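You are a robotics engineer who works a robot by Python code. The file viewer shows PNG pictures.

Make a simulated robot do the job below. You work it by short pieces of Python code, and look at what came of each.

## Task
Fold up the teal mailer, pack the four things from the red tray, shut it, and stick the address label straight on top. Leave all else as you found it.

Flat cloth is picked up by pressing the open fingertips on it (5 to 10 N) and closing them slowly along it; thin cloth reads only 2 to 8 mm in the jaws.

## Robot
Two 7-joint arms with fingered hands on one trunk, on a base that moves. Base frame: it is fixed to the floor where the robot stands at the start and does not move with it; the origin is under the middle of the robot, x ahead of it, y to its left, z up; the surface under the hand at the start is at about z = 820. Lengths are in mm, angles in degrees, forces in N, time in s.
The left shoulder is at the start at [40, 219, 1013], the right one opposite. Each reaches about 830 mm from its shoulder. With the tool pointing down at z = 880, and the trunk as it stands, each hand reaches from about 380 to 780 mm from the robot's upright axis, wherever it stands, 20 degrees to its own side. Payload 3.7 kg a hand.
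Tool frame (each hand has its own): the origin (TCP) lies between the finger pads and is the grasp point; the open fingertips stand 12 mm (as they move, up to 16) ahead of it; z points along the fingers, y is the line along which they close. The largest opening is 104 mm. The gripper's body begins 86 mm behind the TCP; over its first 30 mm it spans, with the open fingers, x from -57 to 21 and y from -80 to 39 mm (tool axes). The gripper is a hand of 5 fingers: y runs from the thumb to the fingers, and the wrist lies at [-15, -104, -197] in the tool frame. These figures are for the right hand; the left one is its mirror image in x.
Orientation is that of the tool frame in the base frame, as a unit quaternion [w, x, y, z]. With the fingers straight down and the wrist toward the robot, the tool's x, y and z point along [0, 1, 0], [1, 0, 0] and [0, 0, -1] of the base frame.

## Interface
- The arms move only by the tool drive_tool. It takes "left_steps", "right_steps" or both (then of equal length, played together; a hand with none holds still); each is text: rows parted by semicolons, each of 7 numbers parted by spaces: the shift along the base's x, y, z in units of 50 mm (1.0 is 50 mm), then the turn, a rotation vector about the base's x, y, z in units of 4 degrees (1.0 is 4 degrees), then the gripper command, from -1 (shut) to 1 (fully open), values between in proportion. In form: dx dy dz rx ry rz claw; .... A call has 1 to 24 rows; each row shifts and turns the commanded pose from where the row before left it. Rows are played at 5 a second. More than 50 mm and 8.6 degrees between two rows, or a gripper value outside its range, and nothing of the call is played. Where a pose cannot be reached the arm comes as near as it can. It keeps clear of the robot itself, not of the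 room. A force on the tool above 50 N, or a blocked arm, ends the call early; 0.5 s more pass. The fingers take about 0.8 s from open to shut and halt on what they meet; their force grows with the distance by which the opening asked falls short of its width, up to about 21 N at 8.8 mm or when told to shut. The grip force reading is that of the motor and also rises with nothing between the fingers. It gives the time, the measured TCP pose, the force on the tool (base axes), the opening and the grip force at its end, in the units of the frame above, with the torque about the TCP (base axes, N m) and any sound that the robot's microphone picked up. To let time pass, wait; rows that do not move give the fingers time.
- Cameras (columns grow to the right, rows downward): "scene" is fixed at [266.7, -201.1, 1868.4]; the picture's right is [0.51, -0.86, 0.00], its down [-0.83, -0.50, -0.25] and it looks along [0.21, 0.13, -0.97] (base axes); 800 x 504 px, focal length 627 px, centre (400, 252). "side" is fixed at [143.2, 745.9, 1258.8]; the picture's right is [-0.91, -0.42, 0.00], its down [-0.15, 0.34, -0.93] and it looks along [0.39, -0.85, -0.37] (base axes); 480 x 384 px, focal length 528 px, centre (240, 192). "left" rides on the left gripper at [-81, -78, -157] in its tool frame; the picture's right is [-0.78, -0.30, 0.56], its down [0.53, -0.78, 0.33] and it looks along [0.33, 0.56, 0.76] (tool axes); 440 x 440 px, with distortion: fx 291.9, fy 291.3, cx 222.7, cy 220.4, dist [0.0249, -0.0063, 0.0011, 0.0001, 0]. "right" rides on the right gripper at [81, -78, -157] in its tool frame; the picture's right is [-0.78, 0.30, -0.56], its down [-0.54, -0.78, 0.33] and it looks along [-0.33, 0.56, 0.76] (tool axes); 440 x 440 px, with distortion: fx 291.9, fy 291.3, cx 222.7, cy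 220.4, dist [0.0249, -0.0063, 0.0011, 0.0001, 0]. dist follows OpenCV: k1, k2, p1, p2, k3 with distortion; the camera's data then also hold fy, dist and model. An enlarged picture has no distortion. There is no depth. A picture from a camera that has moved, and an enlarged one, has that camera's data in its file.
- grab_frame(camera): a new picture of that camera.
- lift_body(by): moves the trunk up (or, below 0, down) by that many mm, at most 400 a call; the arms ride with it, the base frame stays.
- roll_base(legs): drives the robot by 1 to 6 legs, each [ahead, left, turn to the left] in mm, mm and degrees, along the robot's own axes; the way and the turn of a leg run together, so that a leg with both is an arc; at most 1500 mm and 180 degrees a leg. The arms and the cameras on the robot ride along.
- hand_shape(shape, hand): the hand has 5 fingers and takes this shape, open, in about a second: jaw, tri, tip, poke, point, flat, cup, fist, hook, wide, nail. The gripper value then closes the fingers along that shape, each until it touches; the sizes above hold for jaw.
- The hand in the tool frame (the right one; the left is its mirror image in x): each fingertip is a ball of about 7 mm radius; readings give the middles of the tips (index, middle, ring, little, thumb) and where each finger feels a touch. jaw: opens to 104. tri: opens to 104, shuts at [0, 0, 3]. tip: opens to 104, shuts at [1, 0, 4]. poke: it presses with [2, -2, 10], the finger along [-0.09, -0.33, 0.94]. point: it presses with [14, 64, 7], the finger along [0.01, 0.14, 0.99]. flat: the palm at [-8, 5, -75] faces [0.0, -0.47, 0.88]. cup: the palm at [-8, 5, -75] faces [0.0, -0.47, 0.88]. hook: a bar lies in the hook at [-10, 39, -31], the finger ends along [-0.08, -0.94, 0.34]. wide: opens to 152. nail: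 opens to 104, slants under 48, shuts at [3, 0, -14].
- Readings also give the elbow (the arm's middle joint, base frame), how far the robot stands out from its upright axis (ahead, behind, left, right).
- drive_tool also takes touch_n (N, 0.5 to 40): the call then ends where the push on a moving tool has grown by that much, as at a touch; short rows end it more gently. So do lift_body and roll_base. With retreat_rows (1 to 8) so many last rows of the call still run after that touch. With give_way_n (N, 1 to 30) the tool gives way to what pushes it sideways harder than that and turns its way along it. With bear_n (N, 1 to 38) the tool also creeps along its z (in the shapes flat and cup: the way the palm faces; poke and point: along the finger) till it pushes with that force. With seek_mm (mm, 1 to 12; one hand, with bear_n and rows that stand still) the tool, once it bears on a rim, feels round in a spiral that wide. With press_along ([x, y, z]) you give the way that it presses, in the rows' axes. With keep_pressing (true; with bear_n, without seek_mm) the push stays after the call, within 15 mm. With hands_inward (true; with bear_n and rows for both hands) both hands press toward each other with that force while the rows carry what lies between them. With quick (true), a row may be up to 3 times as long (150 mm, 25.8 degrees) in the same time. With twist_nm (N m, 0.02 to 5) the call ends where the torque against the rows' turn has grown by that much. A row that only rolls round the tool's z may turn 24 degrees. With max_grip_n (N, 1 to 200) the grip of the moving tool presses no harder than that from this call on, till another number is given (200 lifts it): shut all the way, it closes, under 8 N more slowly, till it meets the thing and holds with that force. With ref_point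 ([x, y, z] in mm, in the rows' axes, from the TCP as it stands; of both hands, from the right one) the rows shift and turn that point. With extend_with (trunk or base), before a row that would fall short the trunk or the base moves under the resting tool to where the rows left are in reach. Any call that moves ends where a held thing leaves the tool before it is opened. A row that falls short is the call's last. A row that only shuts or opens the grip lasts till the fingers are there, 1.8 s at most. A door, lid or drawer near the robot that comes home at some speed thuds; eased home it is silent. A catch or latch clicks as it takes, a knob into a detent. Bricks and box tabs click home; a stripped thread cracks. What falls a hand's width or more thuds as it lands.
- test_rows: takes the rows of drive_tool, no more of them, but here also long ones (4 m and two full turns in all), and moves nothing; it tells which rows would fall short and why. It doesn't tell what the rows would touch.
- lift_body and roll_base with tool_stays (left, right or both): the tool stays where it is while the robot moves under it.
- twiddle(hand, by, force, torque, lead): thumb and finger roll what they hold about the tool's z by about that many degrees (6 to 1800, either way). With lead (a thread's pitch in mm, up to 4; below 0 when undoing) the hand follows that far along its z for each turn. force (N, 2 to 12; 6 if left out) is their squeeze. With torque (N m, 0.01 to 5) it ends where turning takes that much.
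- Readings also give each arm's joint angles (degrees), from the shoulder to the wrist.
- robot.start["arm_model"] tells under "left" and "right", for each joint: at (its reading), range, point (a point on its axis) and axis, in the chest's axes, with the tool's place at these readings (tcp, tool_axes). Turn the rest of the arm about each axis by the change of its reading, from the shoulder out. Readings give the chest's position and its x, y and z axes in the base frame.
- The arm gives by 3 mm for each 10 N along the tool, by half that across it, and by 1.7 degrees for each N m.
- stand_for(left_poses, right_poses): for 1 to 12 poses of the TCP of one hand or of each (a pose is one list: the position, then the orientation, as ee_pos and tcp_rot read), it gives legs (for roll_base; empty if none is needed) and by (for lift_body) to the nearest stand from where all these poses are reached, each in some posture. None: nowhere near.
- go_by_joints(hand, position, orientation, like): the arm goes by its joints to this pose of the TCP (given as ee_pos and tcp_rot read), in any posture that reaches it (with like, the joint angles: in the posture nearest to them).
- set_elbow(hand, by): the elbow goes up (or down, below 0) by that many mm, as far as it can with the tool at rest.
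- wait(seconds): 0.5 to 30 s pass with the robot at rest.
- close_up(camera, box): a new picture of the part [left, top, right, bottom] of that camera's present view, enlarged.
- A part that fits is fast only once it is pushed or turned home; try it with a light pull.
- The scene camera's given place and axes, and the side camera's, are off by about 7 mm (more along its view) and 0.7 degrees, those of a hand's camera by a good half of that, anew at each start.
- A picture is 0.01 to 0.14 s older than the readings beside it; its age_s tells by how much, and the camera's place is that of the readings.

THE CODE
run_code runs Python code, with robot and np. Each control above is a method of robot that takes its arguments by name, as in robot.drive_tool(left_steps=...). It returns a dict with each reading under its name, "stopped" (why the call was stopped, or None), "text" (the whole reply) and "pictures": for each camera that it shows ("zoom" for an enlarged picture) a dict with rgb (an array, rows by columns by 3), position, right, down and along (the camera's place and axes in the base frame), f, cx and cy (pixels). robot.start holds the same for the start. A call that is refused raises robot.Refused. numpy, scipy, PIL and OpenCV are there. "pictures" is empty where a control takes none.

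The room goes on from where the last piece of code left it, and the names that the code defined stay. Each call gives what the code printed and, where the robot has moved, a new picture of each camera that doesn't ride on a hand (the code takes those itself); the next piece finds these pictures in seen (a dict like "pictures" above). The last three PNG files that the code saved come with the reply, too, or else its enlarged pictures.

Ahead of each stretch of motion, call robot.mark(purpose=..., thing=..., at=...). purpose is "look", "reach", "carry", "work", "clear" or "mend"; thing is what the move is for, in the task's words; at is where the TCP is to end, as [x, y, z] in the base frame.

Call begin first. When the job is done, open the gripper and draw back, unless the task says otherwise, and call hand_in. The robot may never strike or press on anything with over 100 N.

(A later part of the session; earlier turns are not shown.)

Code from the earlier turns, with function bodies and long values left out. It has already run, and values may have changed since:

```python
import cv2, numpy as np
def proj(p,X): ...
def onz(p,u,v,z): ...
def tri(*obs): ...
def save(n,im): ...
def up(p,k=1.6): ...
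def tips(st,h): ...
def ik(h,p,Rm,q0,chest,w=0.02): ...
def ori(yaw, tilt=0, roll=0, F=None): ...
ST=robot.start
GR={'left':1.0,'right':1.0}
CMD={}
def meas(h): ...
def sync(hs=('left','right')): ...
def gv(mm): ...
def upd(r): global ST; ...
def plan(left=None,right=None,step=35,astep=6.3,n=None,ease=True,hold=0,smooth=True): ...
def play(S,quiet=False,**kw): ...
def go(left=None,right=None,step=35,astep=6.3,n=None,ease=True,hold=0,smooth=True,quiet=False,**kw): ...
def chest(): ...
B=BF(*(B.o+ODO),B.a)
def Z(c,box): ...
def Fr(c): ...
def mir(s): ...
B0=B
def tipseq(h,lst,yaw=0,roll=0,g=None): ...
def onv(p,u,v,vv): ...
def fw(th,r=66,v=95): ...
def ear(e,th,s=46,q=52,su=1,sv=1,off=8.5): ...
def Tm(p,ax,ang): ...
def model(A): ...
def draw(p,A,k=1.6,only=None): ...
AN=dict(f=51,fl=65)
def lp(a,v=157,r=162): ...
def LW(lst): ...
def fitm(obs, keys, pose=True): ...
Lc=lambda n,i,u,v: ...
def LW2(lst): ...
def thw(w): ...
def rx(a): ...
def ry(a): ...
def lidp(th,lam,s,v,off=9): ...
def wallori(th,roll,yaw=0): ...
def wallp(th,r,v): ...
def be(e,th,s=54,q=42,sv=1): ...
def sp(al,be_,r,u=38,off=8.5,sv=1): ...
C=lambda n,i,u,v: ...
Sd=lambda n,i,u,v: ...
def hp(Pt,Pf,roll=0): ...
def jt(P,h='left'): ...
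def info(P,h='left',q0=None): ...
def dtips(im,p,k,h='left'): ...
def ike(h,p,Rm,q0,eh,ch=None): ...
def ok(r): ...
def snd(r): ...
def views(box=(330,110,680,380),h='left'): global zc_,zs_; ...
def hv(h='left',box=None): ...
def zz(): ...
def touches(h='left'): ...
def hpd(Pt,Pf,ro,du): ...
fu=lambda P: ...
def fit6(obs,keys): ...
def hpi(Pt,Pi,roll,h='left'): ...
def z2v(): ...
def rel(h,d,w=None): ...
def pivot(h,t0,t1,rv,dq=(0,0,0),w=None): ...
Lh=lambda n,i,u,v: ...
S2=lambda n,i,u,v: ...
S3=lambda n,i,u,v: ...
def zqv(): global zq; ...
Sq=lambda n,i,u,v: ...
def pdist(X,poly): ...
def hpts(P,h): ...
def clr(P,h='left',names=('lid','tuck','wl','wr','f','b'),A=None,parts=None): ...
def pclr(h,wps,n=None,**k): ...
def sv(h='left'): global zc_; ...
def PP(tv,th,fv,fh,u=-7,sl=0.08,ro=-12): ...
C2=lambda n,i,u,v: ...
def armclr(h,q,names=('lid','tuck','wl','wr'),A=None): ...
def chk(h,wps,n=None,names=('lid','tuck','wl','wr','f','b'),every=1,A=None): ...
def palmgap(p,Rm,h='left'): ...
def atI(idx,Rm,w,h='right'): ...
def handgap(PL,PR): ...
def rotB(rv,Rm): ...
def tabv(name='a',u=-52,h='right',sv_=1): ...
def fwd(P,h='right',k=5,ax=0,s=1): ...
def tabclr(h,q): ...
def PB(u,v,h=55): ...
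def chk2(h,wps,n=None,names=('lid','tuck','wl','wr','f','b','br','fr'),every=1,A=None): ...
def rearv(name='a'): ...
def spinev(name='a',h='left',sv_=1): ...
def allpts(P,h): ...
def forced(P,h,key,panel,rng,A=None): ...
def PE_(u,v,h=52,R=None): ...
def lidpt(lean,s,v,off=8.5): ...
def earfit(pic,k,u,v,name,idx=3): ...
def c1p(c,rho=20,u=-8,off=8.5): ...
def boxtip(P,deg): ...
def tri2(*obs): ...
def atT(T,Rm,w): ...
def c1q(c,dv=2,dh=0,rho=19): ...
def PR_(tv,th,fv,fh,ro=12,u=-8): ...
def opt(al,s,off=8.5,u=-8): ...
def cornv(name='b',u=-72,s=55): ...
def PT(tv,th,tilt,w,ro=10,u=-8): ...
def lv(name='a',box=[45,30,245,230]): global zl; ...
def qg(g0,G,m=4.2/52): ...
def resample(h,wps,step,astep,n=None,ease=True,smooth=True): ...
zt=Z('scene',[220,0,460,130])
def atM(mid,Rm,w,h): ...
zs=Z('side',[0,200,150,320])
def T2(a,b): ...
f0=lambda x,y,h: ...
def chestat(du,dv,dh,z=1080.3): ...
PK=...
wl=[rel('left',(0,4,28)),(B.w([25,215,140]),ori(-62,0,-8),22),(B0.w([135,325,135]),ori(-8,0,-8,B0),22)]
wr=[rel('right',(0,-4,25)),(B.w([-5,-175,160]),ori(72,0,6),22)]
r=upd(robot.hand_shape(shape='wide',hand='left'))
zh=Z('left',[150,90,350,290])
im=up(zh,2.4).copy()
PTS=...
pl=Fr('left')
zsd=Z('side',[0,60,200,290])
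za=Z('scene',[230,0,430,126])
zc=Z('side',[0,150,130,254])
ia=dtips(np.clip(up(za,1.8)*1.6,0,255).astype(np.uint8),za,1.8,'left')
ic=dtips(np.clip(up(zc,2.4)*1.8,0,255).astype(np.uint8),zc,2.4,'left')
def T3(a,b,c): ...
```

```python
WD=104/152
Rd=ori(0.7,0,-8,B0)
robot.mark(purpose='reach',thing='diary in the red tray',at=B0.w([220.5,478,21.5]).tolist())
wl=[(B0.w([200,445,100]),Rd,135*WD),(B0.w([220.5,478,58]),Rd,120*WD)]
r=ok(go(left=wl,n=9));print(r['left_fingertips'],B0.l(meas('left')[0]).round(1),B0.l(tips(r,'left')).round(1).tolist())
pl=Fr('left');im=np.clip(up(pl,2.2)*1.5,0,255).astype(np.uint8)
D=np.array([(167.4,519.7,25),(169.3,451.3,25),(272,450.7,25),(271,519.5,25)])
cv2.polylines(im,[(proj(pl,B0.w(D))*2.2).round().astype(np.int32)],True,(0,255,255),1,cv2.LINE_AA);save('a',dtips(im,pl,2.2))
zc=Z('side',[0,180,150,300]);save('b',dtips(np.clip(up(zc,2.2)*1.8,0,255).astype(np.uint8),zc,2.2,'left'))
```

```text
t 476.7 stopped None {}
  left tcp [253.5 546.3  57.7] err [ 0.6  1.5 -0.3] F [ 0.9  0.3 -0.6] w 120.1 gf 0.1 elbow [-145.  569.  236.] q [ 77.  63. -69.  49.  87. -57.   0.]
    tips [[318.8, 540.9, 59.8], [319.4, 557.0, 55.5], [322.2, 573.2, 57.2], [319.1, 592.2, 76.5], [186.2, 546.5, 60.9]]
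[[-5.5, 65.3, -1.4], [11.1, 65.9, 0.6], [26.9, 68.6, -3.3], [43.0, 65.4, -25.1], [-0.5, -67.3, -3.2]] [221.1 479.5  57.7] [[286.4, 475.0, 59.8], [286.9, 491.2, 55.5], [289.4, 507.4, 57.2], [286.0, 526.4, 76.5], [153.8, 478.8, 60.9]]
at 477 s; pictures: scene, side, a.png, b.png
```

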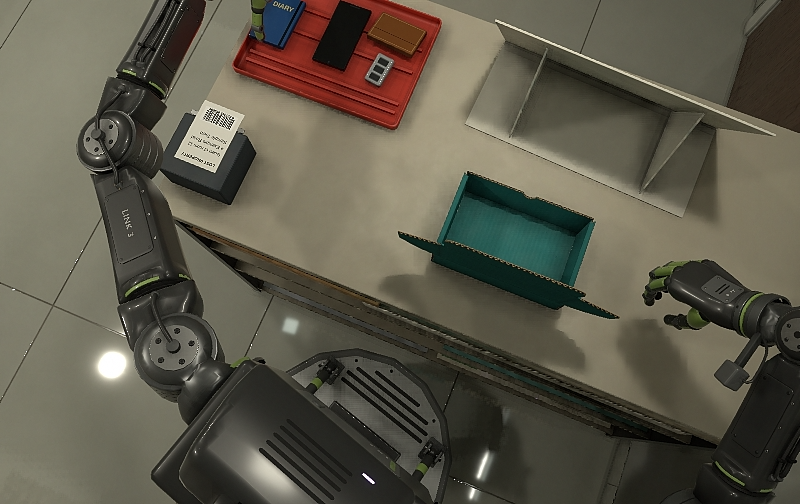

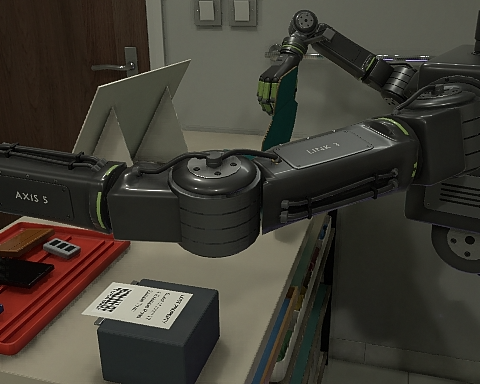

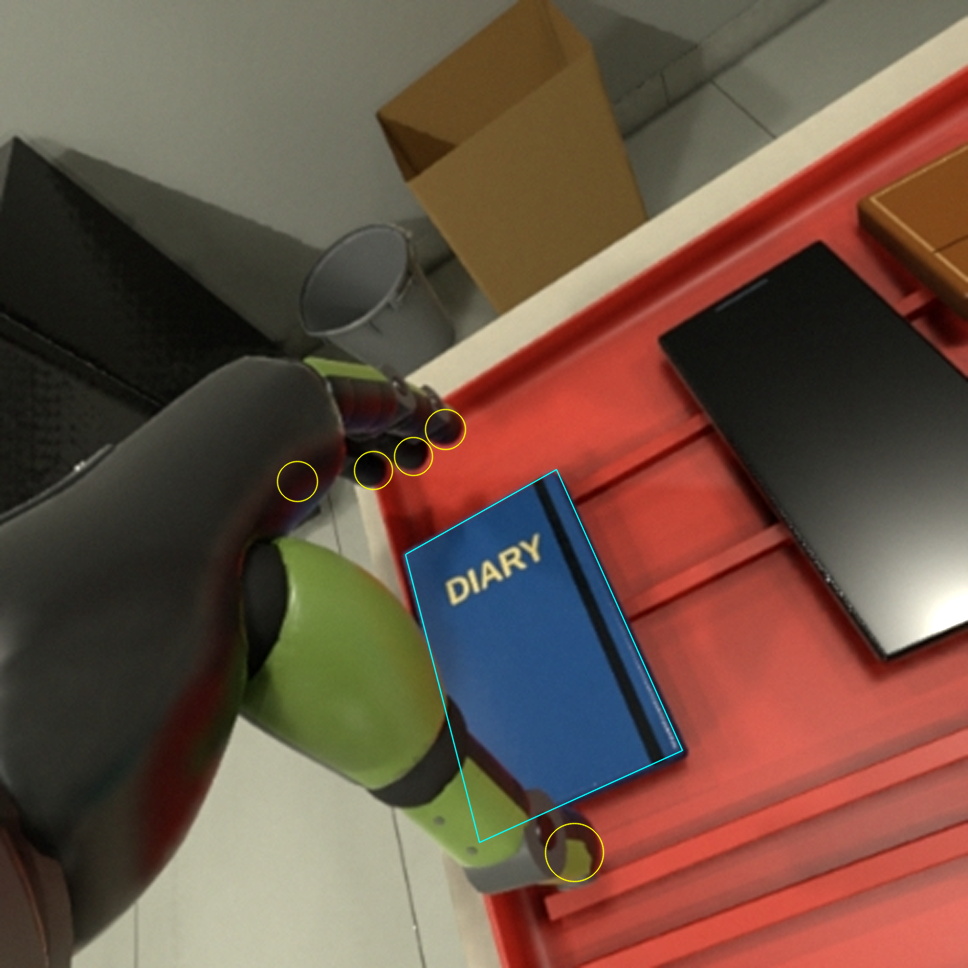

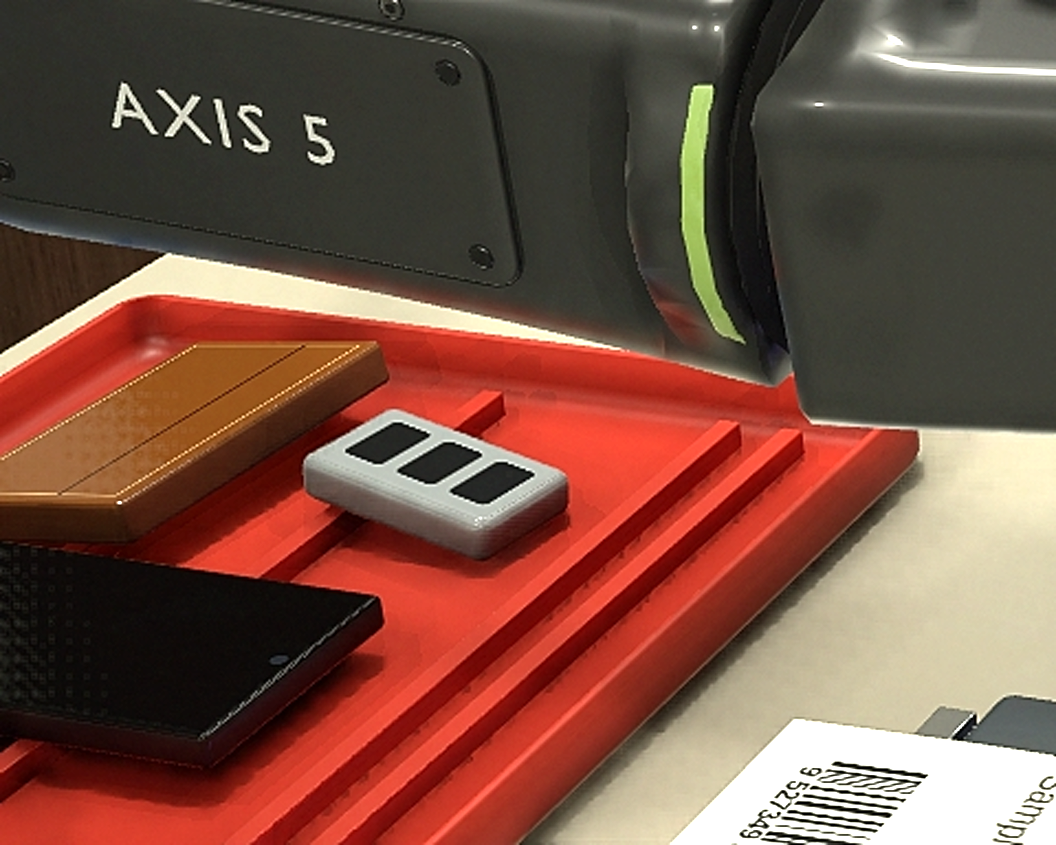

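```python
wl=[(B0.w([220.5,477,20.5]),Rd,114*WD)]
r=ok(go(left=wl,n=4,quiet=True));print('F',r['left_contact_force'],r['left_touch'] if 'left_touch' in r else None)
if np.linalg.norm(r['left_contact_force'])<3:
    GR['left']=gv(91*WD)
    r=ok(go(left=[(None,None,91*WD)],n=3,quiet=True,ease=False))
print(r['text']);print(B0.l(tips(r,'left')).round(1).tolist());hv('left')
```

```text
F [-0.1, -0.2, 0.1] None
time: 479.5
left_ee_pos: [763.5, 339.8, 842.3]
left_tcp_rot: [0.054, 0.652, 0.755, -0.047]
left_contact_force: [2.4, 1.0, 5.4]
left_mean force: [0.38, 0.32, 2.32]
left_torque: [-0.07, 0.0, 0.04]
left_gripper_width: 101.9
left_grasp_force: 21.3
left_shape: wide
left_fingertips: [[-6.4, 59.2, 3.4], [11.1, 58.8, 3.6], [27.0, 59.1, 0.3], [43.6, 51.5, -16.6], [-1.0, -57.7, 1.9]]
left_touch: [[-5.7, 52.8, -0.8], [10.6, 52.5, 3.8], [27.2, 53.5, 0.9], -, [-1.1, -51.7, 0.1]]
left_joint angles: [74.9, 63.1, -72.6, 48.7, 90.5, -51.2, 0.1]
left_elbow: [366.0, 305.7, 1047.0]
right_ee_pos: [581.7, -472.0, 968.4]
right_tcp_rot: [-0.059, 0.212, 0.976, 0.008]
right_contact_force: [0.9, 0.6, 0.2]
right_mean force: [0.01, -0.02, 0.04]
right_torque: [-0.01, 0.02, 0.03]
right_gripper_width: 21.4
right_grasp_force: 0.0
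right_shape: jaw
right_fingertips: [[5.5, 17.7, 3.7], [-10.9, 18.7, 4.6], [-26.5, 18.7, -0.2], [-42.2, 20.9, -11.6], [-0.1, -18.5, 3.2]]
right_joint angles: [70.7, 43.8, -39.0, 77.2, 97.5, -100.1, -38.7]
right_elbow: [317.3, -619.1, 1020.3]
left joints allow a turn about the tool's z of: [20.0, -80.0]
trunk travel left (down, up): [-322.0, 150.0]
robot x, y, heading: [108.6, -160.7, -7.3]
stands out: [658.0, 389.0, 655.0, 505.0]
chest position: [110.2, -156.8, 1082.3]
chest axes: [[0.9917, -0.1288, -0.0016], [0.1288, 0.9917, -0.0005], [0.0017, 0.0003, 1.0]]
stops so far: 1
[[279.5, 471.1, 21.5], [278.8, 488.4, 18.8], [278.9, 504.6, 19.8], [271.0, 523.4, 34.2], [162.5, 475.1, 22.3]]
at 480 s; pictures: scene, side, a.png
```

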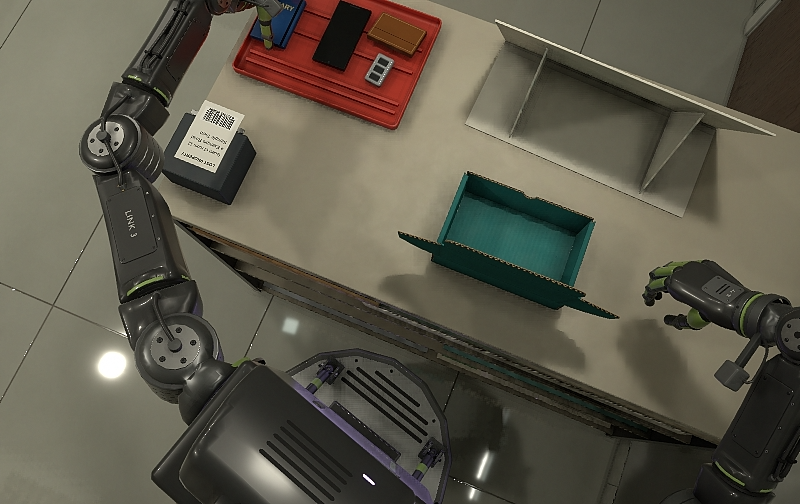

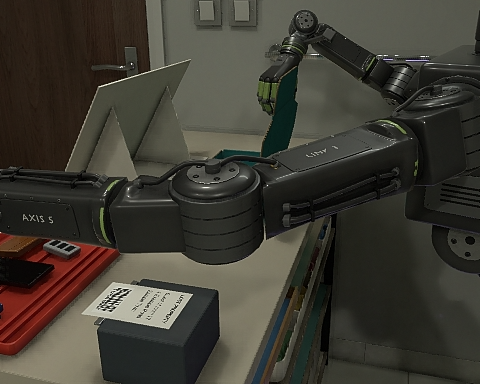

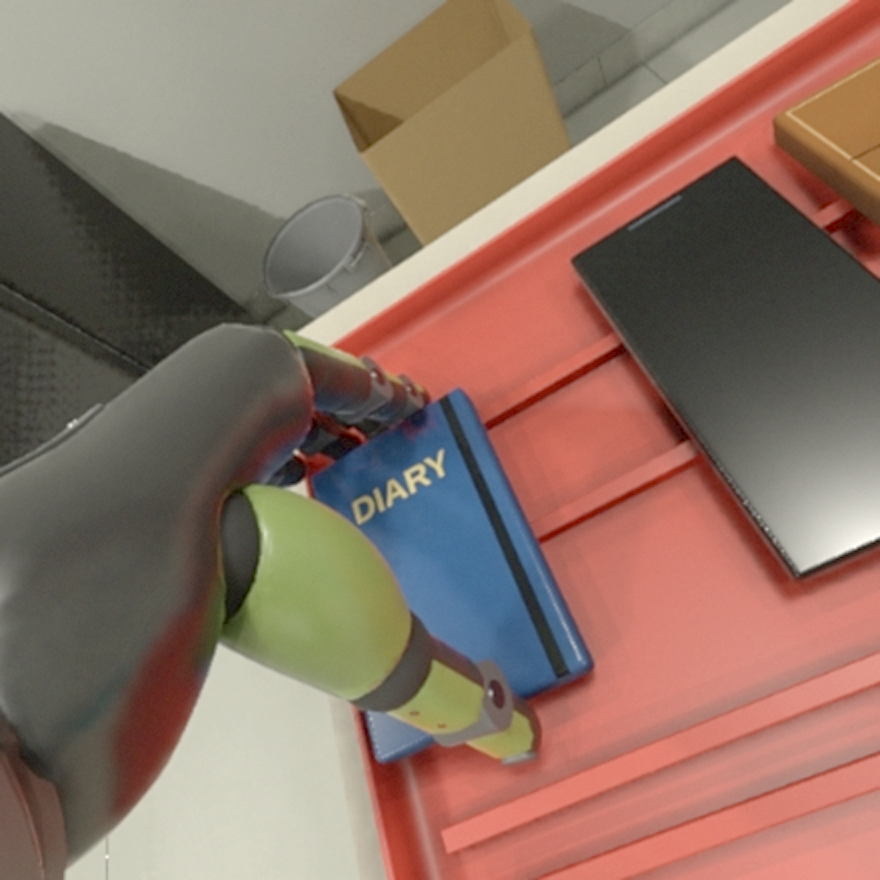

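```python
Rp=ori(-90,0,-8)
WK=91*WD
wl=[(B0.w([219,476,55]),Rd,WK),(B0.w([170,360,110]),ori(-25,0,-8,B0),WK),(B.w([50,130,120]),ori(-78,0,-8),WK),(B.w([6,5,112]),Rp,WK),(B.w([1,0,75]),Rp,WK),(B.w([0,0,26]),Rp,WK)]
def chk3(h,wps,w,n=None,names=('lid','tuck','wl','f','b','il','ir'),every=2,A=None):
    S=plan(**{h:wps},n=n)[h];q=np.array(ST[h+'_joint angles'])
    for i,(p,Rm,g) in enumerate(S):
        q,e_,pts=ik(h,p,Rm,q,chest())
        if i%every==0 or i==len(S)-1: print(i,B.l(p).round(0),clr((p,Rm,w),h,names=names,A=A)[:2],armclr(h,q,A=A)[0],'elb',B0.l(pts[3]).round(0),q.round(0).astype(int).tolist(),'e%.0f'%e_)
chk3('left',wl,103)
print(AN)
```

```text
0 [252. 543.  44.] [(31, 'fing', 'table'), (34, 'thumb', 'table')] (363, 'wl') elb [-178.  499.  236.] [77, 64, -73, 50, 89, -54, 1] e0
2 [246. 533.  72.] [(60, 'fing', 'table'), (63, 'thumb', 'table')] (366, 'wl') elb [-179.  501.  244.] [80, 64, -71, 51, 91, -58, -4] e0
4 [229. 493.  95.] [(82, 'fing', 'table'), (85, 'thumb', 'table')] (368, 'wl') elb [-185.  507.  250.] [82, 66, -71, 59, 93, -62, -6] e0
6 [206. 440. 109.] [(96, 'fing', 'table'), (99, 'thumb', 'table')] (356, 'wl') elb [-188.  510.  252.] [82, 67, -70, 69, 94, -64, -6] e0
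8 [182. 390. 113.] [(100, 'fing', 'table'), (103, 'thumb', 'table')] (336, 'wl') elb [-186.  508.  251.] [82, 66, -70, 76, 96, -66, -8] e0
10 [154. 336. 115.] [(103, 'fing', 'table'), (106, 'thumb', 'table')] (305, 'wl') elb [-180.  502.  249.] [82, 65, -70, 83, 98, -67, -9] e0
12 [122. 278. 118.] [(105, 'fing', 'table'), (108, 'thumb', 'table')] (266, 'wl') elb [-167.  489.  247.] [82, 61, -70, 88, 100, -68, -10] e0
14 [ 91. 218. 119.] [(67, 'fing', 'f'), (72, 'fing', 'il')] (224, 'wl') elb [-148.  466.  245.] [82, 56, -70, 92, 101, -69, -11] e0
16 [ 63. 160. 120.] [(32, 'fing', 'f'), (32, 'fing', 'il')] (186, 'wl') elb [-125.  433.  243.] [83, 49, -71, 93, 102, -70, -13] e0
18 [ 39. 101. 120.] [(30, 'fing', 'f'), (57, 'thumb', 'il')] (152, 'wl') elb [-104.  390.  243.] [84, 40, -72, 91, 102, -70, -13] e0
20 [ 19.  39. 117.] [(30, 'thumb', 'il'), (34, 'fing', 'f')] (119, 'wl') elb [-88. 338. 243.] [85, 30, -73, 87, 100, -69, -13] e0
22 [  6.   5. 112.] [(34, 'cam', 'tuck'), (40, 'fing', 'f')] (102, 'wl') elb [-83. 306. 241.] [84, 25, -74, 83, 101, -69, -15] e0
24 [ 1. -0. 69.] [(21, 'cam', 'tuck'), (21, 'fing', 'f')] (79, 'wl') elb [-86. 306. 219.] [80, 25, -76, 85, 98, -65, -16] e0
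26 [-0.  0. 26.] [(11, 'cam', 'lid'), (13, 'palm', 'f')] (64, 'wl') elb [-90. 308. 198.] [76, 25, -78, 84, 95, -62, -18] e0
{'f': 88, 'fl': 90, 'b': 89.5, 'lid': -11, 'wl': np.float64(-0.42504246818228175), 'wr': np.float64(0.705138292495159), 'bl': 90, 'br': 88, 'pitch': 0, 'ol': 90, 'sl': 90, 'il': 90, 'or': 90, 'fr': 90, 'ir': 98, 'sr': 82}
at 480 s; pictures: none, as the robot has not moved
```

```python
robot.mark(purpose='carry',thing='diary into the mailer',at=B.w([0,0,15]).tolist())
wl[-1]=(B.w([0,0,32]),Rp,WK)
r=go(left=wl,n=27);snd(r)
pl=Fr('left');im=np.clip(255*(draw(pl,AN,2.2,only=['base','f','b','ir','il'])/255.)**.6*1.2,0,255);save('a',im);sv('left')
```

```text
t 487.2 stopped None {'left_touch': [[-5.8, 53.0, -1.1], [10.6, 52.9, 4.5], [27.5, 53.3, 1.0], None, [0.9, -51.8, 0.8]]}
  left tcp [-1.6 -1.3 33.8] err [-1.6 -1.3  1.8] F [-1.   0.3 -1.1] w 100.1 gf 20.8 elbow [-64. 374. 201.] q [ 76.  24. -76.  84.  95. -63. -17.]
    tips [[-8.4, -59.3, 31.0], [8.5, -59.6, 28.2], [25.7, -59.5, 28.5], [43.8, -52.9, 44.0], [-1.8, 55.2, 31.9]]
sound: []
at 487 s; pictures: scene, side, a.png, c.png
```

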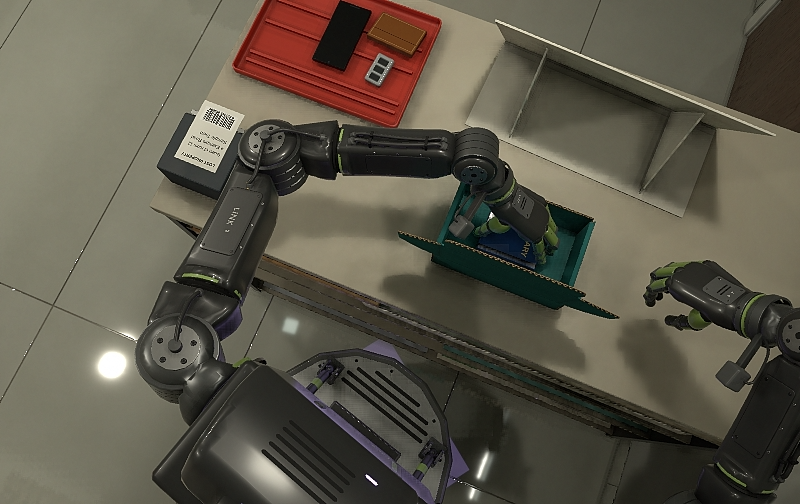

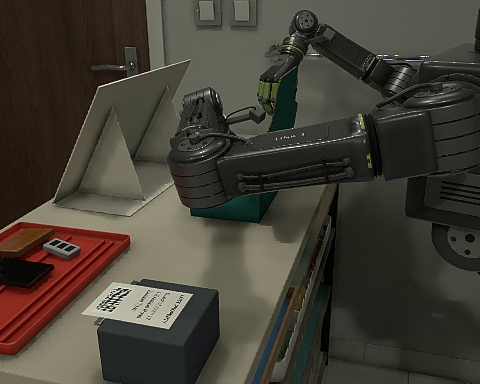

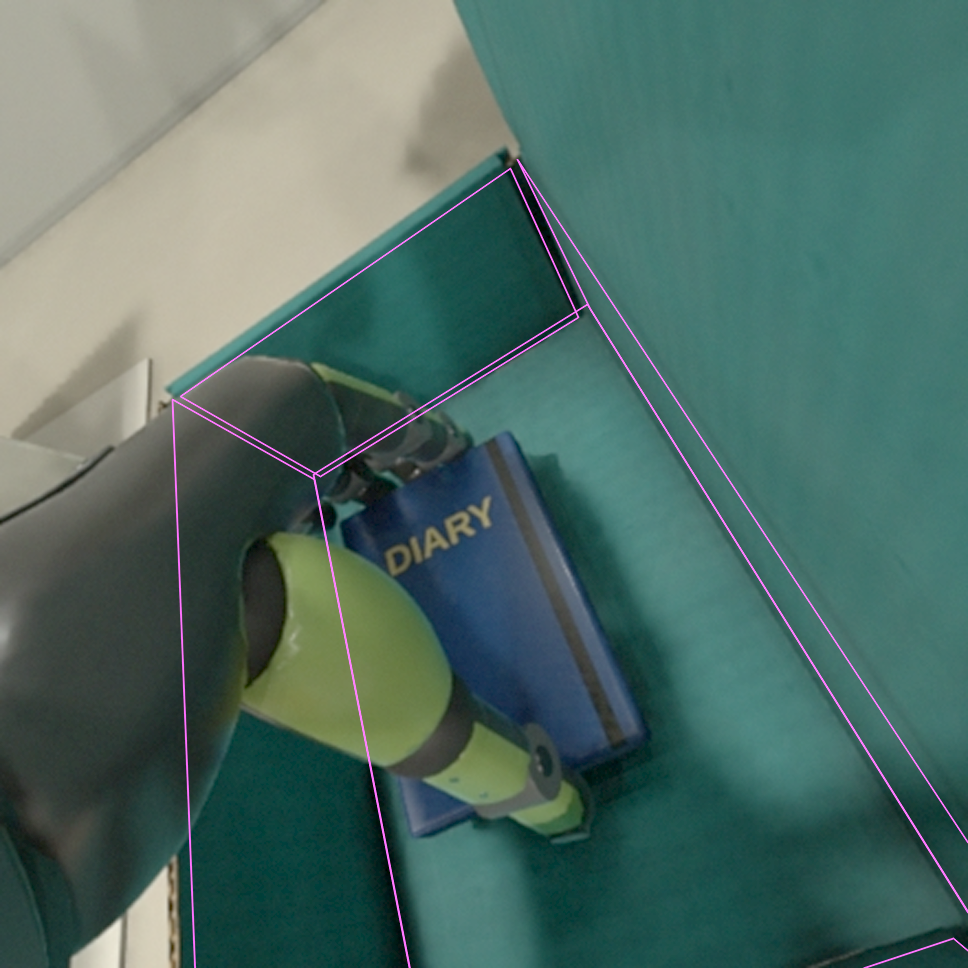

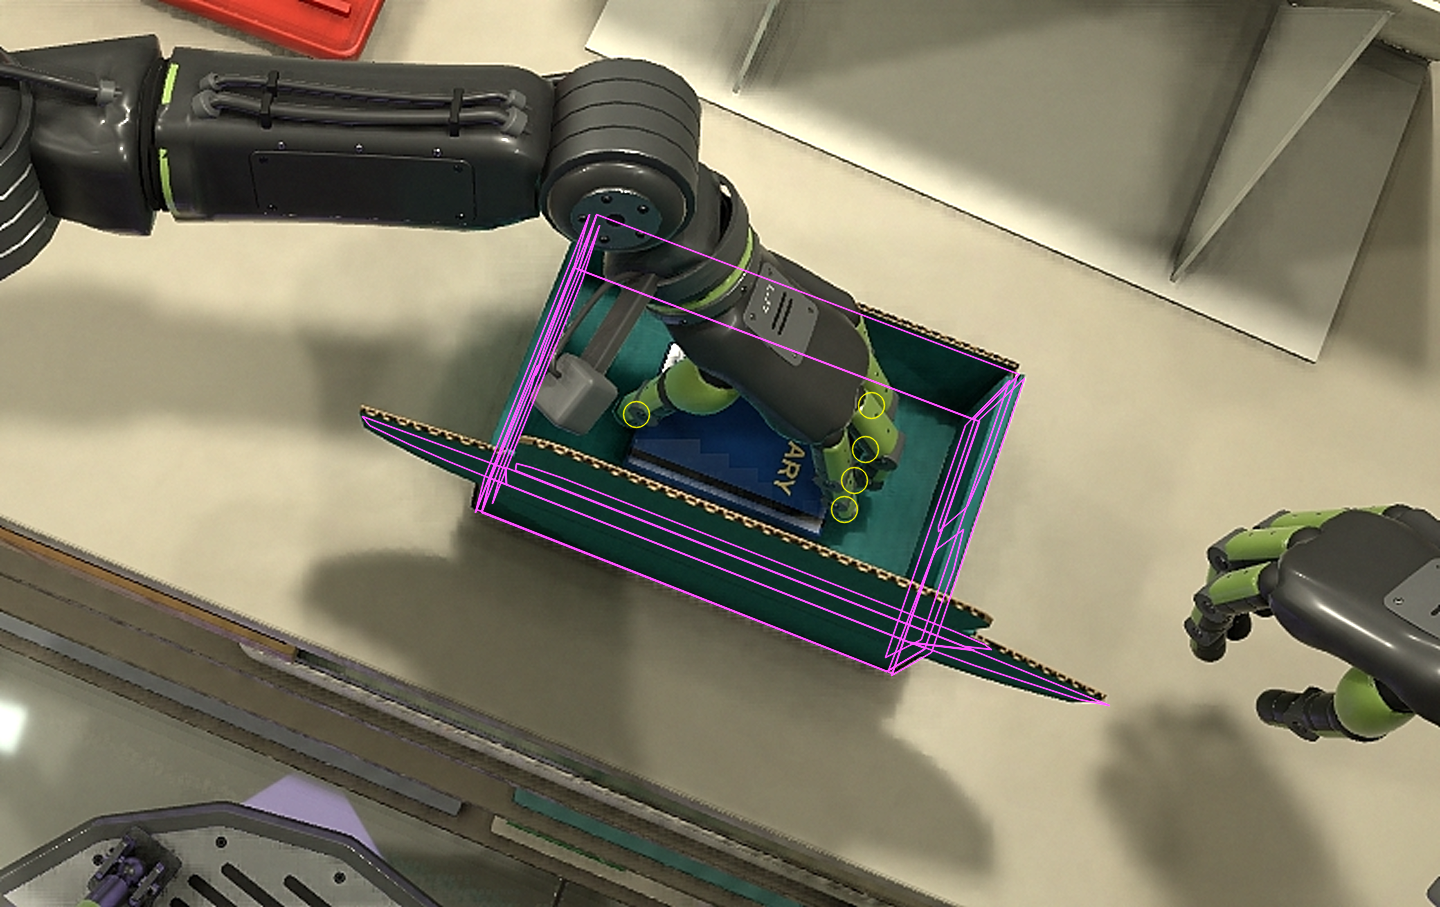

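```python
r=go(left=[(B.w([0,0,10]),Rp,WK)],n=6,ease=False,touch_n=2.5);snd(r)
print('rib3',[B0.l(onz(zh,x/2.4,y/2.4,818.3+13)).round(1).tolist() for x,y in((440,748),(450,765),(108,790),(116,805))])
for yw in(-15,-22,-30):
  for tl in(-2,-7,-12):
    P=(B.w([8,4,28]),ori(yw,tl,-8),76);q,e_,pts=ik('left',P[0],P[1],np.array([80,21,-83,100,55,-81,79.]),chest())
    print(yw,tl,clr(P,'left',names=('lid','tuck','wl','f','b')),armclr('left',q)[0],q.round(0).astype(int).tolist())
```

```text
t 488.9 stopped stopped in row 6 (left hand): the force on the tool changed by as much as was asked; the commanded pose now lies on the row's line, as far along as the tool got {'left_touch': [[-5.8, 53.3, 0.4], [10.7, 53.0, 3.8], [27.9, 52.2, 1.4], None, [0.0, -52.3, 1.2]]}
  left tcp [-0.4 -0.9 17.8] err [0. 0. 0.] F [0.6 0.3 0.7] w 100.0 gf 20.8 elbow [-65. 381. 195.] q [ 76.  25. -78.  84.  95. -61. -18.]
    tips [[-7.4, -58.6, 15.7], [9.5, -59.2, 12.2], [26.7, -59.1, 12.5], [44.9, -52.6, 28.0], [-0.5, 55.6, 15.8]]
sound: []
rib3 [[222.0, 325.7, 13.0], [217.2, 325.8, 13.0], [265.9, 398.9, 13.0], [260.9, 398.5, 13.0]]
-15 -2 [(-22, 'wrist', 'lid'), (-22, 'wrist', 'tuck'), (-9, 'fing', 'f')] (-18, 'lid') [79, 22, -85, 105, 46, -82, 86]
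-15 -7 [(-9, 'fing', 'f'), (-4, 'wrist', 'tuck'), (-3, 'wrist', 'lid')] (0, 'tuck') [80, 22, -83, 101, 53, -82, 82]
-15 -12 [(-9, 'fing', 'f'), (6, 'fing', 'table'), (11, 'palm', 'f')] (17, 'lid') [80, 21, -82, 97, 59, -82, 78]
-22 -2 [(-14, 'wrist', 'lid'), (-14, 'wrist', 'tuck'), (-10, 'cam', 'lid')] (-10, 'lid') [79, 24, -84, 105, 48, -77, 79]
-22 -7 [(-8, 'fing', 'f'), (4, 'cam', 'lid'), (4, 'wrist', 'tuck')] (7, 'tuck') [80, 23, -83, 101, 55, -78, 74]
-22 -12 [(-9, 'fing', 'f'), (6, 'fing', 'table'), (8, 'palm', 'f')] (24, 'lid') [80, 22, -82, 96, 61, -79, 70]
-30 -2 [(-13, 'cam', 'lid'), (-10, 'fing', 'f'), (-3, 'wrist', 'lid')] (1, 'lid') [79, 26, -84, 104, 52, -72, 69]
-30 -7 [(-7, 'fing', 'f'), (1, 'cam', 'lid'), (6, 'cam', 'tuck')] (17, 'lid') [79, 24, -83, 100, 58, -73, 65]
-30 -12 [(-7, 'fing', 'f'), (5, 'palm', 'f'), (6, 'fing', 'table')] (30, 'wl') [80, 23, -81, 95, 64, -76, 60]
at 489 s; pictures: scene, side
```

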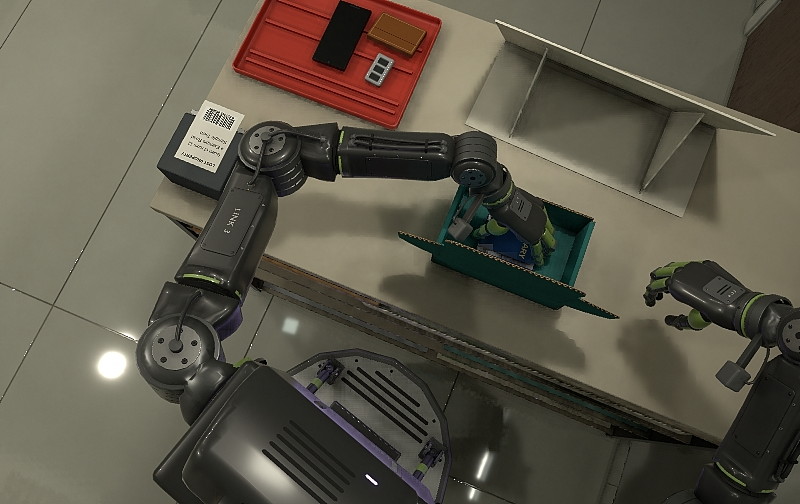

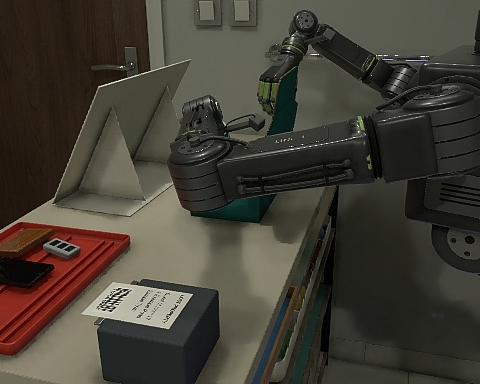

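```python
sync(['left']);GR['left']=gv(WK)
Rph=ori(91,-1.5,-8,B0)
wl=[(B.w([0,-1,18]),Rp,116*WD),(B.w([1,0,60]),Rp,116*WD),(B.w([8,10,110]),Rp,110*WD),(B.w([70,150,125]),ori(-50,0,-8),96*WD),(B0.w([165,290,105]),ori(30,0,-8,B0),86*WD),(B0.w([232,358,70]),ori(82,-1.5,-8,B0),86*WD),(B0.w([237,361,52]),Rph,86*WD)]
chk3('left',wl,110,n=33,every=3)
```

```text
0 [ 0. -1. 19.] [(6, 'fing', 'table'), (8, 'palm', 'f')] (62, 'wl') elb [-92. 306. 195.] [75, 25, -78, 84, 95, -61, -19] e0
3 [  7.   8. 107.] [(34, 'cam', 'tuck'), (35, 'fing', 'f')] (100, 'wl') elb [-85. 308. 238.] [84, 25, -74, 84, 101, -69, -16] e0
6 [ 27.  52. 120.] [(30, 'fing', 'f'), (31, 'thumb', 'il')] (123, 'wl') elb [-95. 358. 248.] [85, 35, -74, 92, 95, -66, -1] e0
9 [ 59. 127. 125.] [(38, 'fing', 'f'), (51, 'fing', 'il')] (152, 'wl') elb [-121.  422.  253.] [86, 47, -74, 100, 89, -65, 14] e0
12 [ 92. 192. 124.] [(79, 'fing', 'f'), (84, 'fing', 'il')] (174, 'wl') elb [-147.  462.  257.] [86, 56, -75, 103, 80, -66, 31] e0
15 [128. 257. 120.] [(107, 'fing', 'table'), (110, 'thumb', 'table')] (195, 'wl') elb [-166.  484.  259.] [86, 61, -76, 103, 70, -69, 48] e0
18 [163. 314. 113.] [(100, 'fing', 'table'), (103, 'thumb', 'table')] (213, 'wl') elb [-169.  488.  259.] [86, 62, -77, 99, 60, -75, 65] e0
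21 [195. 357. 105.] [(93, 'fing', 'table'), (95, 'thumb', 'table')] (228, 'wl') elb [-157.  475.  258.] [86, 59, -79, 92, 54, -83, 80] e0
24 [223. 389.  96.] [(83, 'fing', 'table'), (87, 'thumb', 'table')] (242, 'wl') elb [-138.  450.  256.] [86, 53, -80, 80, 50, -89, 91] e0
27 [247. 412.  85.] [(72, 'fing', 'table'), (76, 'thumb', 'table')] (245, 'wl') elb [-118.  415.  254.] [87, 46, -80, 65, 48, -94, 100] e0
30 [262. 424.  71.] [(57, 'fing', 'table'), (62, 'thumb', 'table')] (228, 'wl') elb [-99. 371. 252.] [86, 37, -81, 48, 47, -96, 106] e0
32 [268. 428.  52.] [(38, 'fing', 'table'), (44, 'thumb', 'table')] (199, 'wl') elb [-89. 332. 247.] [86, 30, -81, 33, 46, -95, 110] e0
at 489 s; pictures: none, as the robot has not moved
```

```python
def grip_then(h,w,k,wps,n=None,**kw):
    g=gv(w);pre=[(CMD[h][0],CMD[h][1],g)]*k;GR[h]=g
    S=plan(**{h:wps},n=n)[h] if wps else []
    return play({h:pre+S},**kw)
robot.mark(purpose='reach',thing='phone in the red tray',at=B0.w([237,361,21.5]).tolist())
r=grip_then('left',116*WD,2,wl[1:],n=32);snd(r)
print(B0.l(meas('left')[0]).round(1),B0.l(tips(r,'left')).round(1).tolist())
def over(poly,name='a',F=B0,h='left'):
    pl=Fr(h);im=np.clip(up(pl,2.2)*1.5,0,255).astype(np.uint8)
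    cv2.polylines(im,[(proj(pl,F.w(np.array(poly,float)))*2.2).round().astype(np.int32)],True,(0,255,255),1,cv2.LINE_AA);save(name,dtips(im,pl,2.2,h));return pl
pl=over([(171.3,392.4,21.5),(172.7,327.5,21.5),(306.6,330.4,21.5),(304.1,394.3,21.5)]);sv('right')
```

```text
t 498.8 stopped None {}
  left tcp [268.2 426.4  52.2] err [ 0.4 -1.2  0.2] F [ 0.9  1.  -0.2] w 87.2 gf 0.1 elbow [-60. 401. 248.] q [ 85.  29. -78.  33.  43. -96. 110.]
    tips [[274.3, 476.2, 48.2], [257.9, 475.5, 45.5], [240.5, 477.4, 47.4], [222.2, 475.1, 59.8], [269.2, 375.5, 50.2]]
sound: []
[237.4 359.8  52.2] [[242.9, 409.7, 48.2], [226.5, 408.8, 45.5], [209.0, 410.4, 47.4], [190.8, 407.9, 59.8], [239.2, 309.0, 50.2]]
at 499 s; pictures: scene, side, a.png, c.png
```

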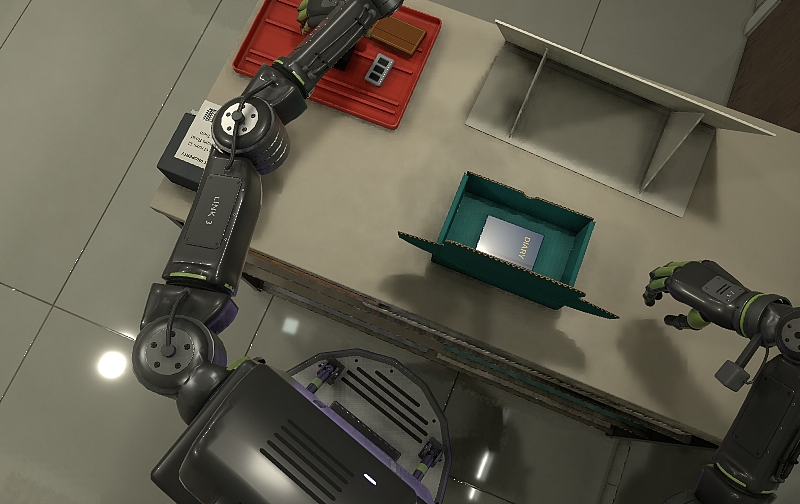

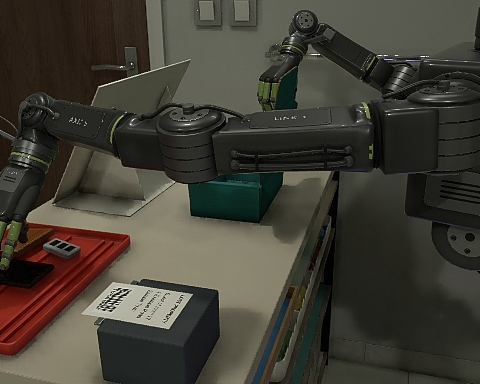

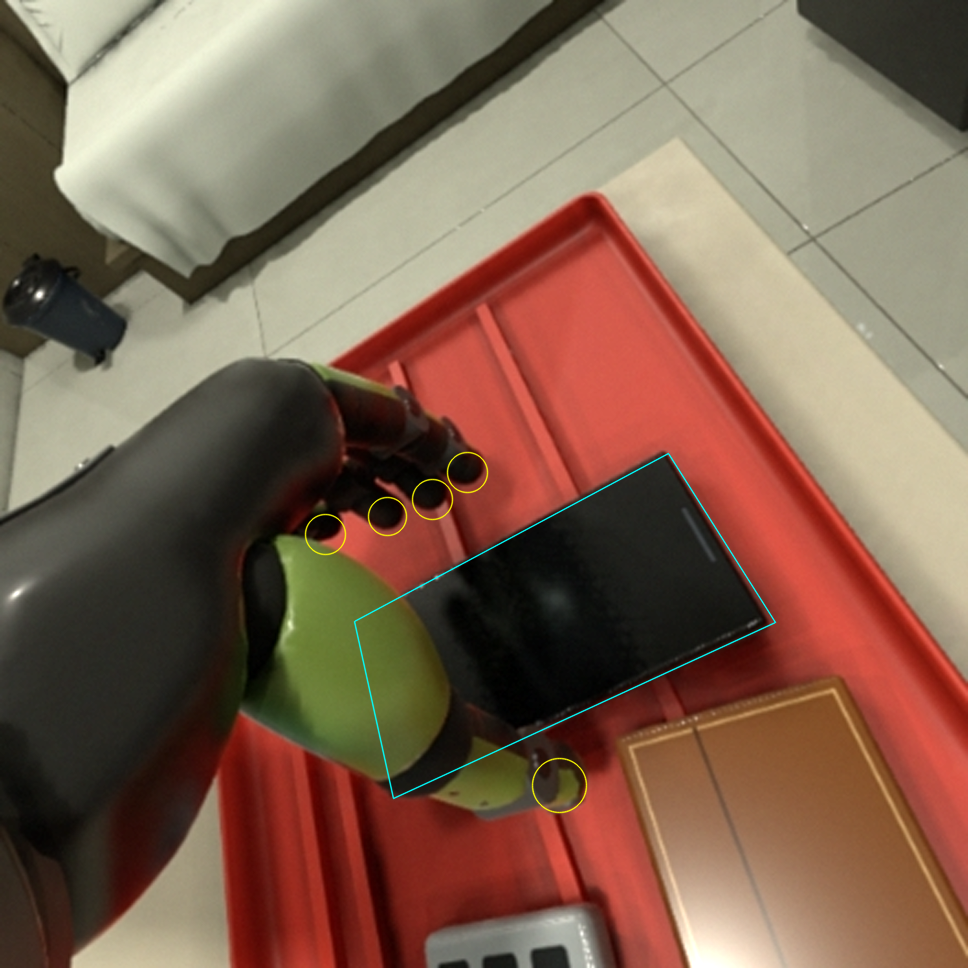

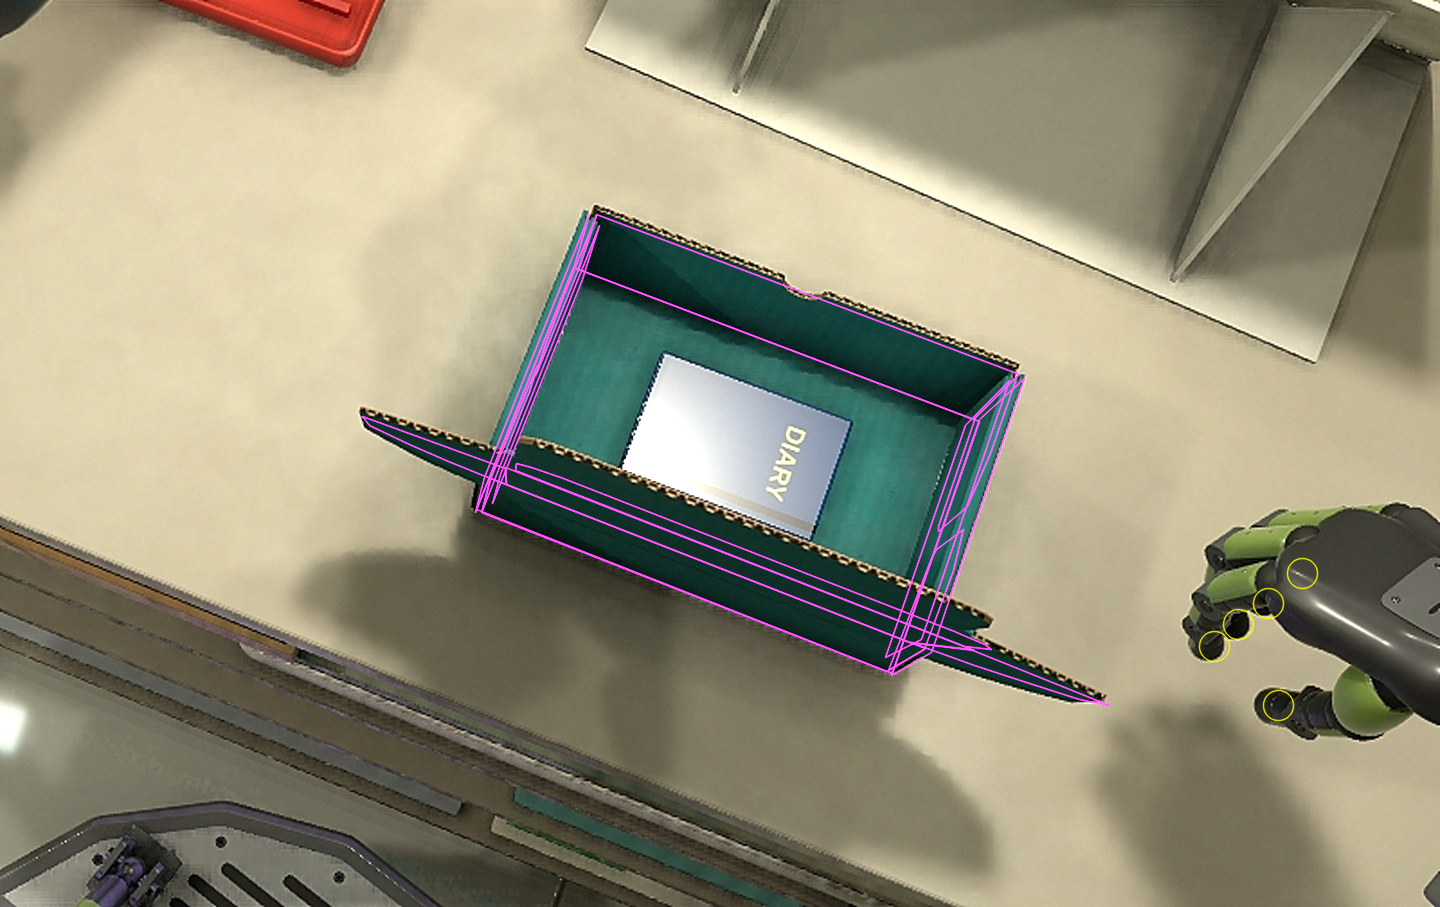

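```python
Rph=ori(91,0,-8,B0)
r=ok(go(left=[(B0.w([239.3,362,21.3]),Rph,79*WD)],n=4,quiet=True));print('F',r['left_contact_force'],r.get('left_touch'),B0.l(tips(r,'left')).round(1).tolist())
WK=53*WD
if np.linalg.norm(r['left_contact_force'])<3:
    r=ok(grip_then('left',WK,3,None,quiet=True))
print(r['left_contact_force'],r['left_gripper_width'],r['left_grasp_force'],r['left_fingertips'],r.get('left_touch'));print(B0.l(meas('left')[0]).round(1),B0.l(tips(r,'left')).round(1).tolist());hv('left')
Rpp=ori(-19,-9,-8)
wl=[(B0.w([236,362,52]),Rph,WK),(B0.w([185,300,105]),ori(55,-3,-8,B0),WK),(B.w([85,130,125]),ori(5,-10,-8),WK),(B.w([14,12,112]),ori(-17,-13,-8),WK),(B.w([-1,4,75]),ori(-19,-12,-8),WK),(B.w([-2,4,42]),ori(-19,-10,-8),WK),(B.w([-2,4,28]),Rpp,WK)]
chk3('left',wl,66)
```

```text
F [0.6, 0.6, 3.5] [[-5.7, 35.6, 4.6], None, [26.1, 50.1, 6.2], None, [0.4, -30.4, 4.9]] [[246.5, 403.6, 18.9], [229.0, 405.9, 17.1], [212.1, 407.9, 19.5], [195.0, 407.8, 31.1], [241.7, 323.2, 18.9]]
[0.6, 0.6, 3.5] 78.2 0.0 [[-6.4, 42.7, 5.2], [11.1, 45.3, 4.7], [27.5, 47.7, 0.1], [42.9, 48.0, -13.7], [-0.1, -37.6, 3.8]] [[-5.7, 35.6, 4.6], None, [26.1, 50.1, 6.2], None, [0.4, -30.4, 4.9]]
[240.3 360.8  22.9] [[246.5, 403.6, 18.9], [229.0, 405.9, 17.1], [212.1, 407.9, 19.5], [195.0, 407.8, 31.1], [241.7, 323.2, 18.9]]
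0 [268. 429.  45.] [(33, 'fing', 'table'), (35, 'thumb', 'table')] (195, 'wl') elb [-88. 330. 242.] [83, 29, -78, 33, 42, -95, 110] e0
2 [261. 426.  67.] [(54, 'fing', 'table'), (57, 'thumb', 'table')] (222, 'wl') elb [-95. 363. 248.] [84, 35, -77, 45, 43, -98, 108] e0
4 [251. 415.  83.] [(70, 'fing', 'table'), (74, 'thumb', 'table')] (236, 'wl') elb [-105.  392.  251.] [85, 41, -77, 57, 44, -99, 105] e0
6 [236. 396.  95.] [(81, 'fing', 'table'), (86, 'thumb', 'table')] (239, 'wl') elb [-115.  414.  253.] [85, 45, -76, 68, 46, -98, 101] e0
8 [218. 371. 104.] [(89, 'fing', 'table'), (96, 'thumb', 'table')] (232, 'wl') elb [-125.  431.  254.] [85, 49, -75, 78, 49, -97, 97] e0
10 [195. 336. 111.] [(96, 'fing', 'table'), (104, 'thumb', 'table')] (217, 'wl') elb [-129.  439.  256.] [85, 50, -74, 85, 52, -96, 92] e0
12 [166. 282. 117.] [(101, 'fing', 'table'), (112, 'thumb', 'table')] (190, 'wl') elb [-125.  432.  256.] [85, 49, -73, 92, 56, -96, 88] e0
14 [133. 219. 122.] [(99, 'thumb', 'f'), (103, 'thumb', 'il')] (159, 'wl') elb [-114.  412.  257.] [85, 45, -73, 97, 59, -95, 86] e0
16 [100. 156. 125.] [(57, 'thumb', 'f'), (58, 'thumb', 'il')] (128, 'tuck') elb [-102.  383.  257.] [86, 39, -72, 99, 62, -94, 82] e0
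18 [ 69. 100. 124.] [(40, 'fing', 'f'), (43, 'fing', 'il')] (94, 'tuck') elb [-91. 349. 256.] [86, 33, -73, 99, 64, -93, 79] e0
20 [ 38.  45. 120.] [(21, 'fing', 'f'), (44, 'fing', 'il')] (65, 'tuck') elb [-83. 308. 255.] [86, 25, -73, 96, 65, -92, 76] e0
22 [ 15.  12. 112.] [(18, 'fing', 'f'), (47, 'wrist', 'tuck')] (48, 'tuck') elb [-82. 284. 251.] [85, 21, -74, 95, 66, -90, 71] e0
24 [-1.  4. 71.] [(3, 'fing', 'f'), (18, 'wrist', 'tuck')] (21, 'tuck') elb [-84. 284. 228.] [81, 21, -77, 99, 61, -86, 74] e0
26 [-2.  4. 28.] [(-9, 'fing', 'f'), (-2, 'wrist', 'tuck')] (2, 'tuck') elb [-89. 290. 205.] [77, 22, -80, 101, 54, -82, 77] e0
at 500 s; pictures: scene, side, a.png
```

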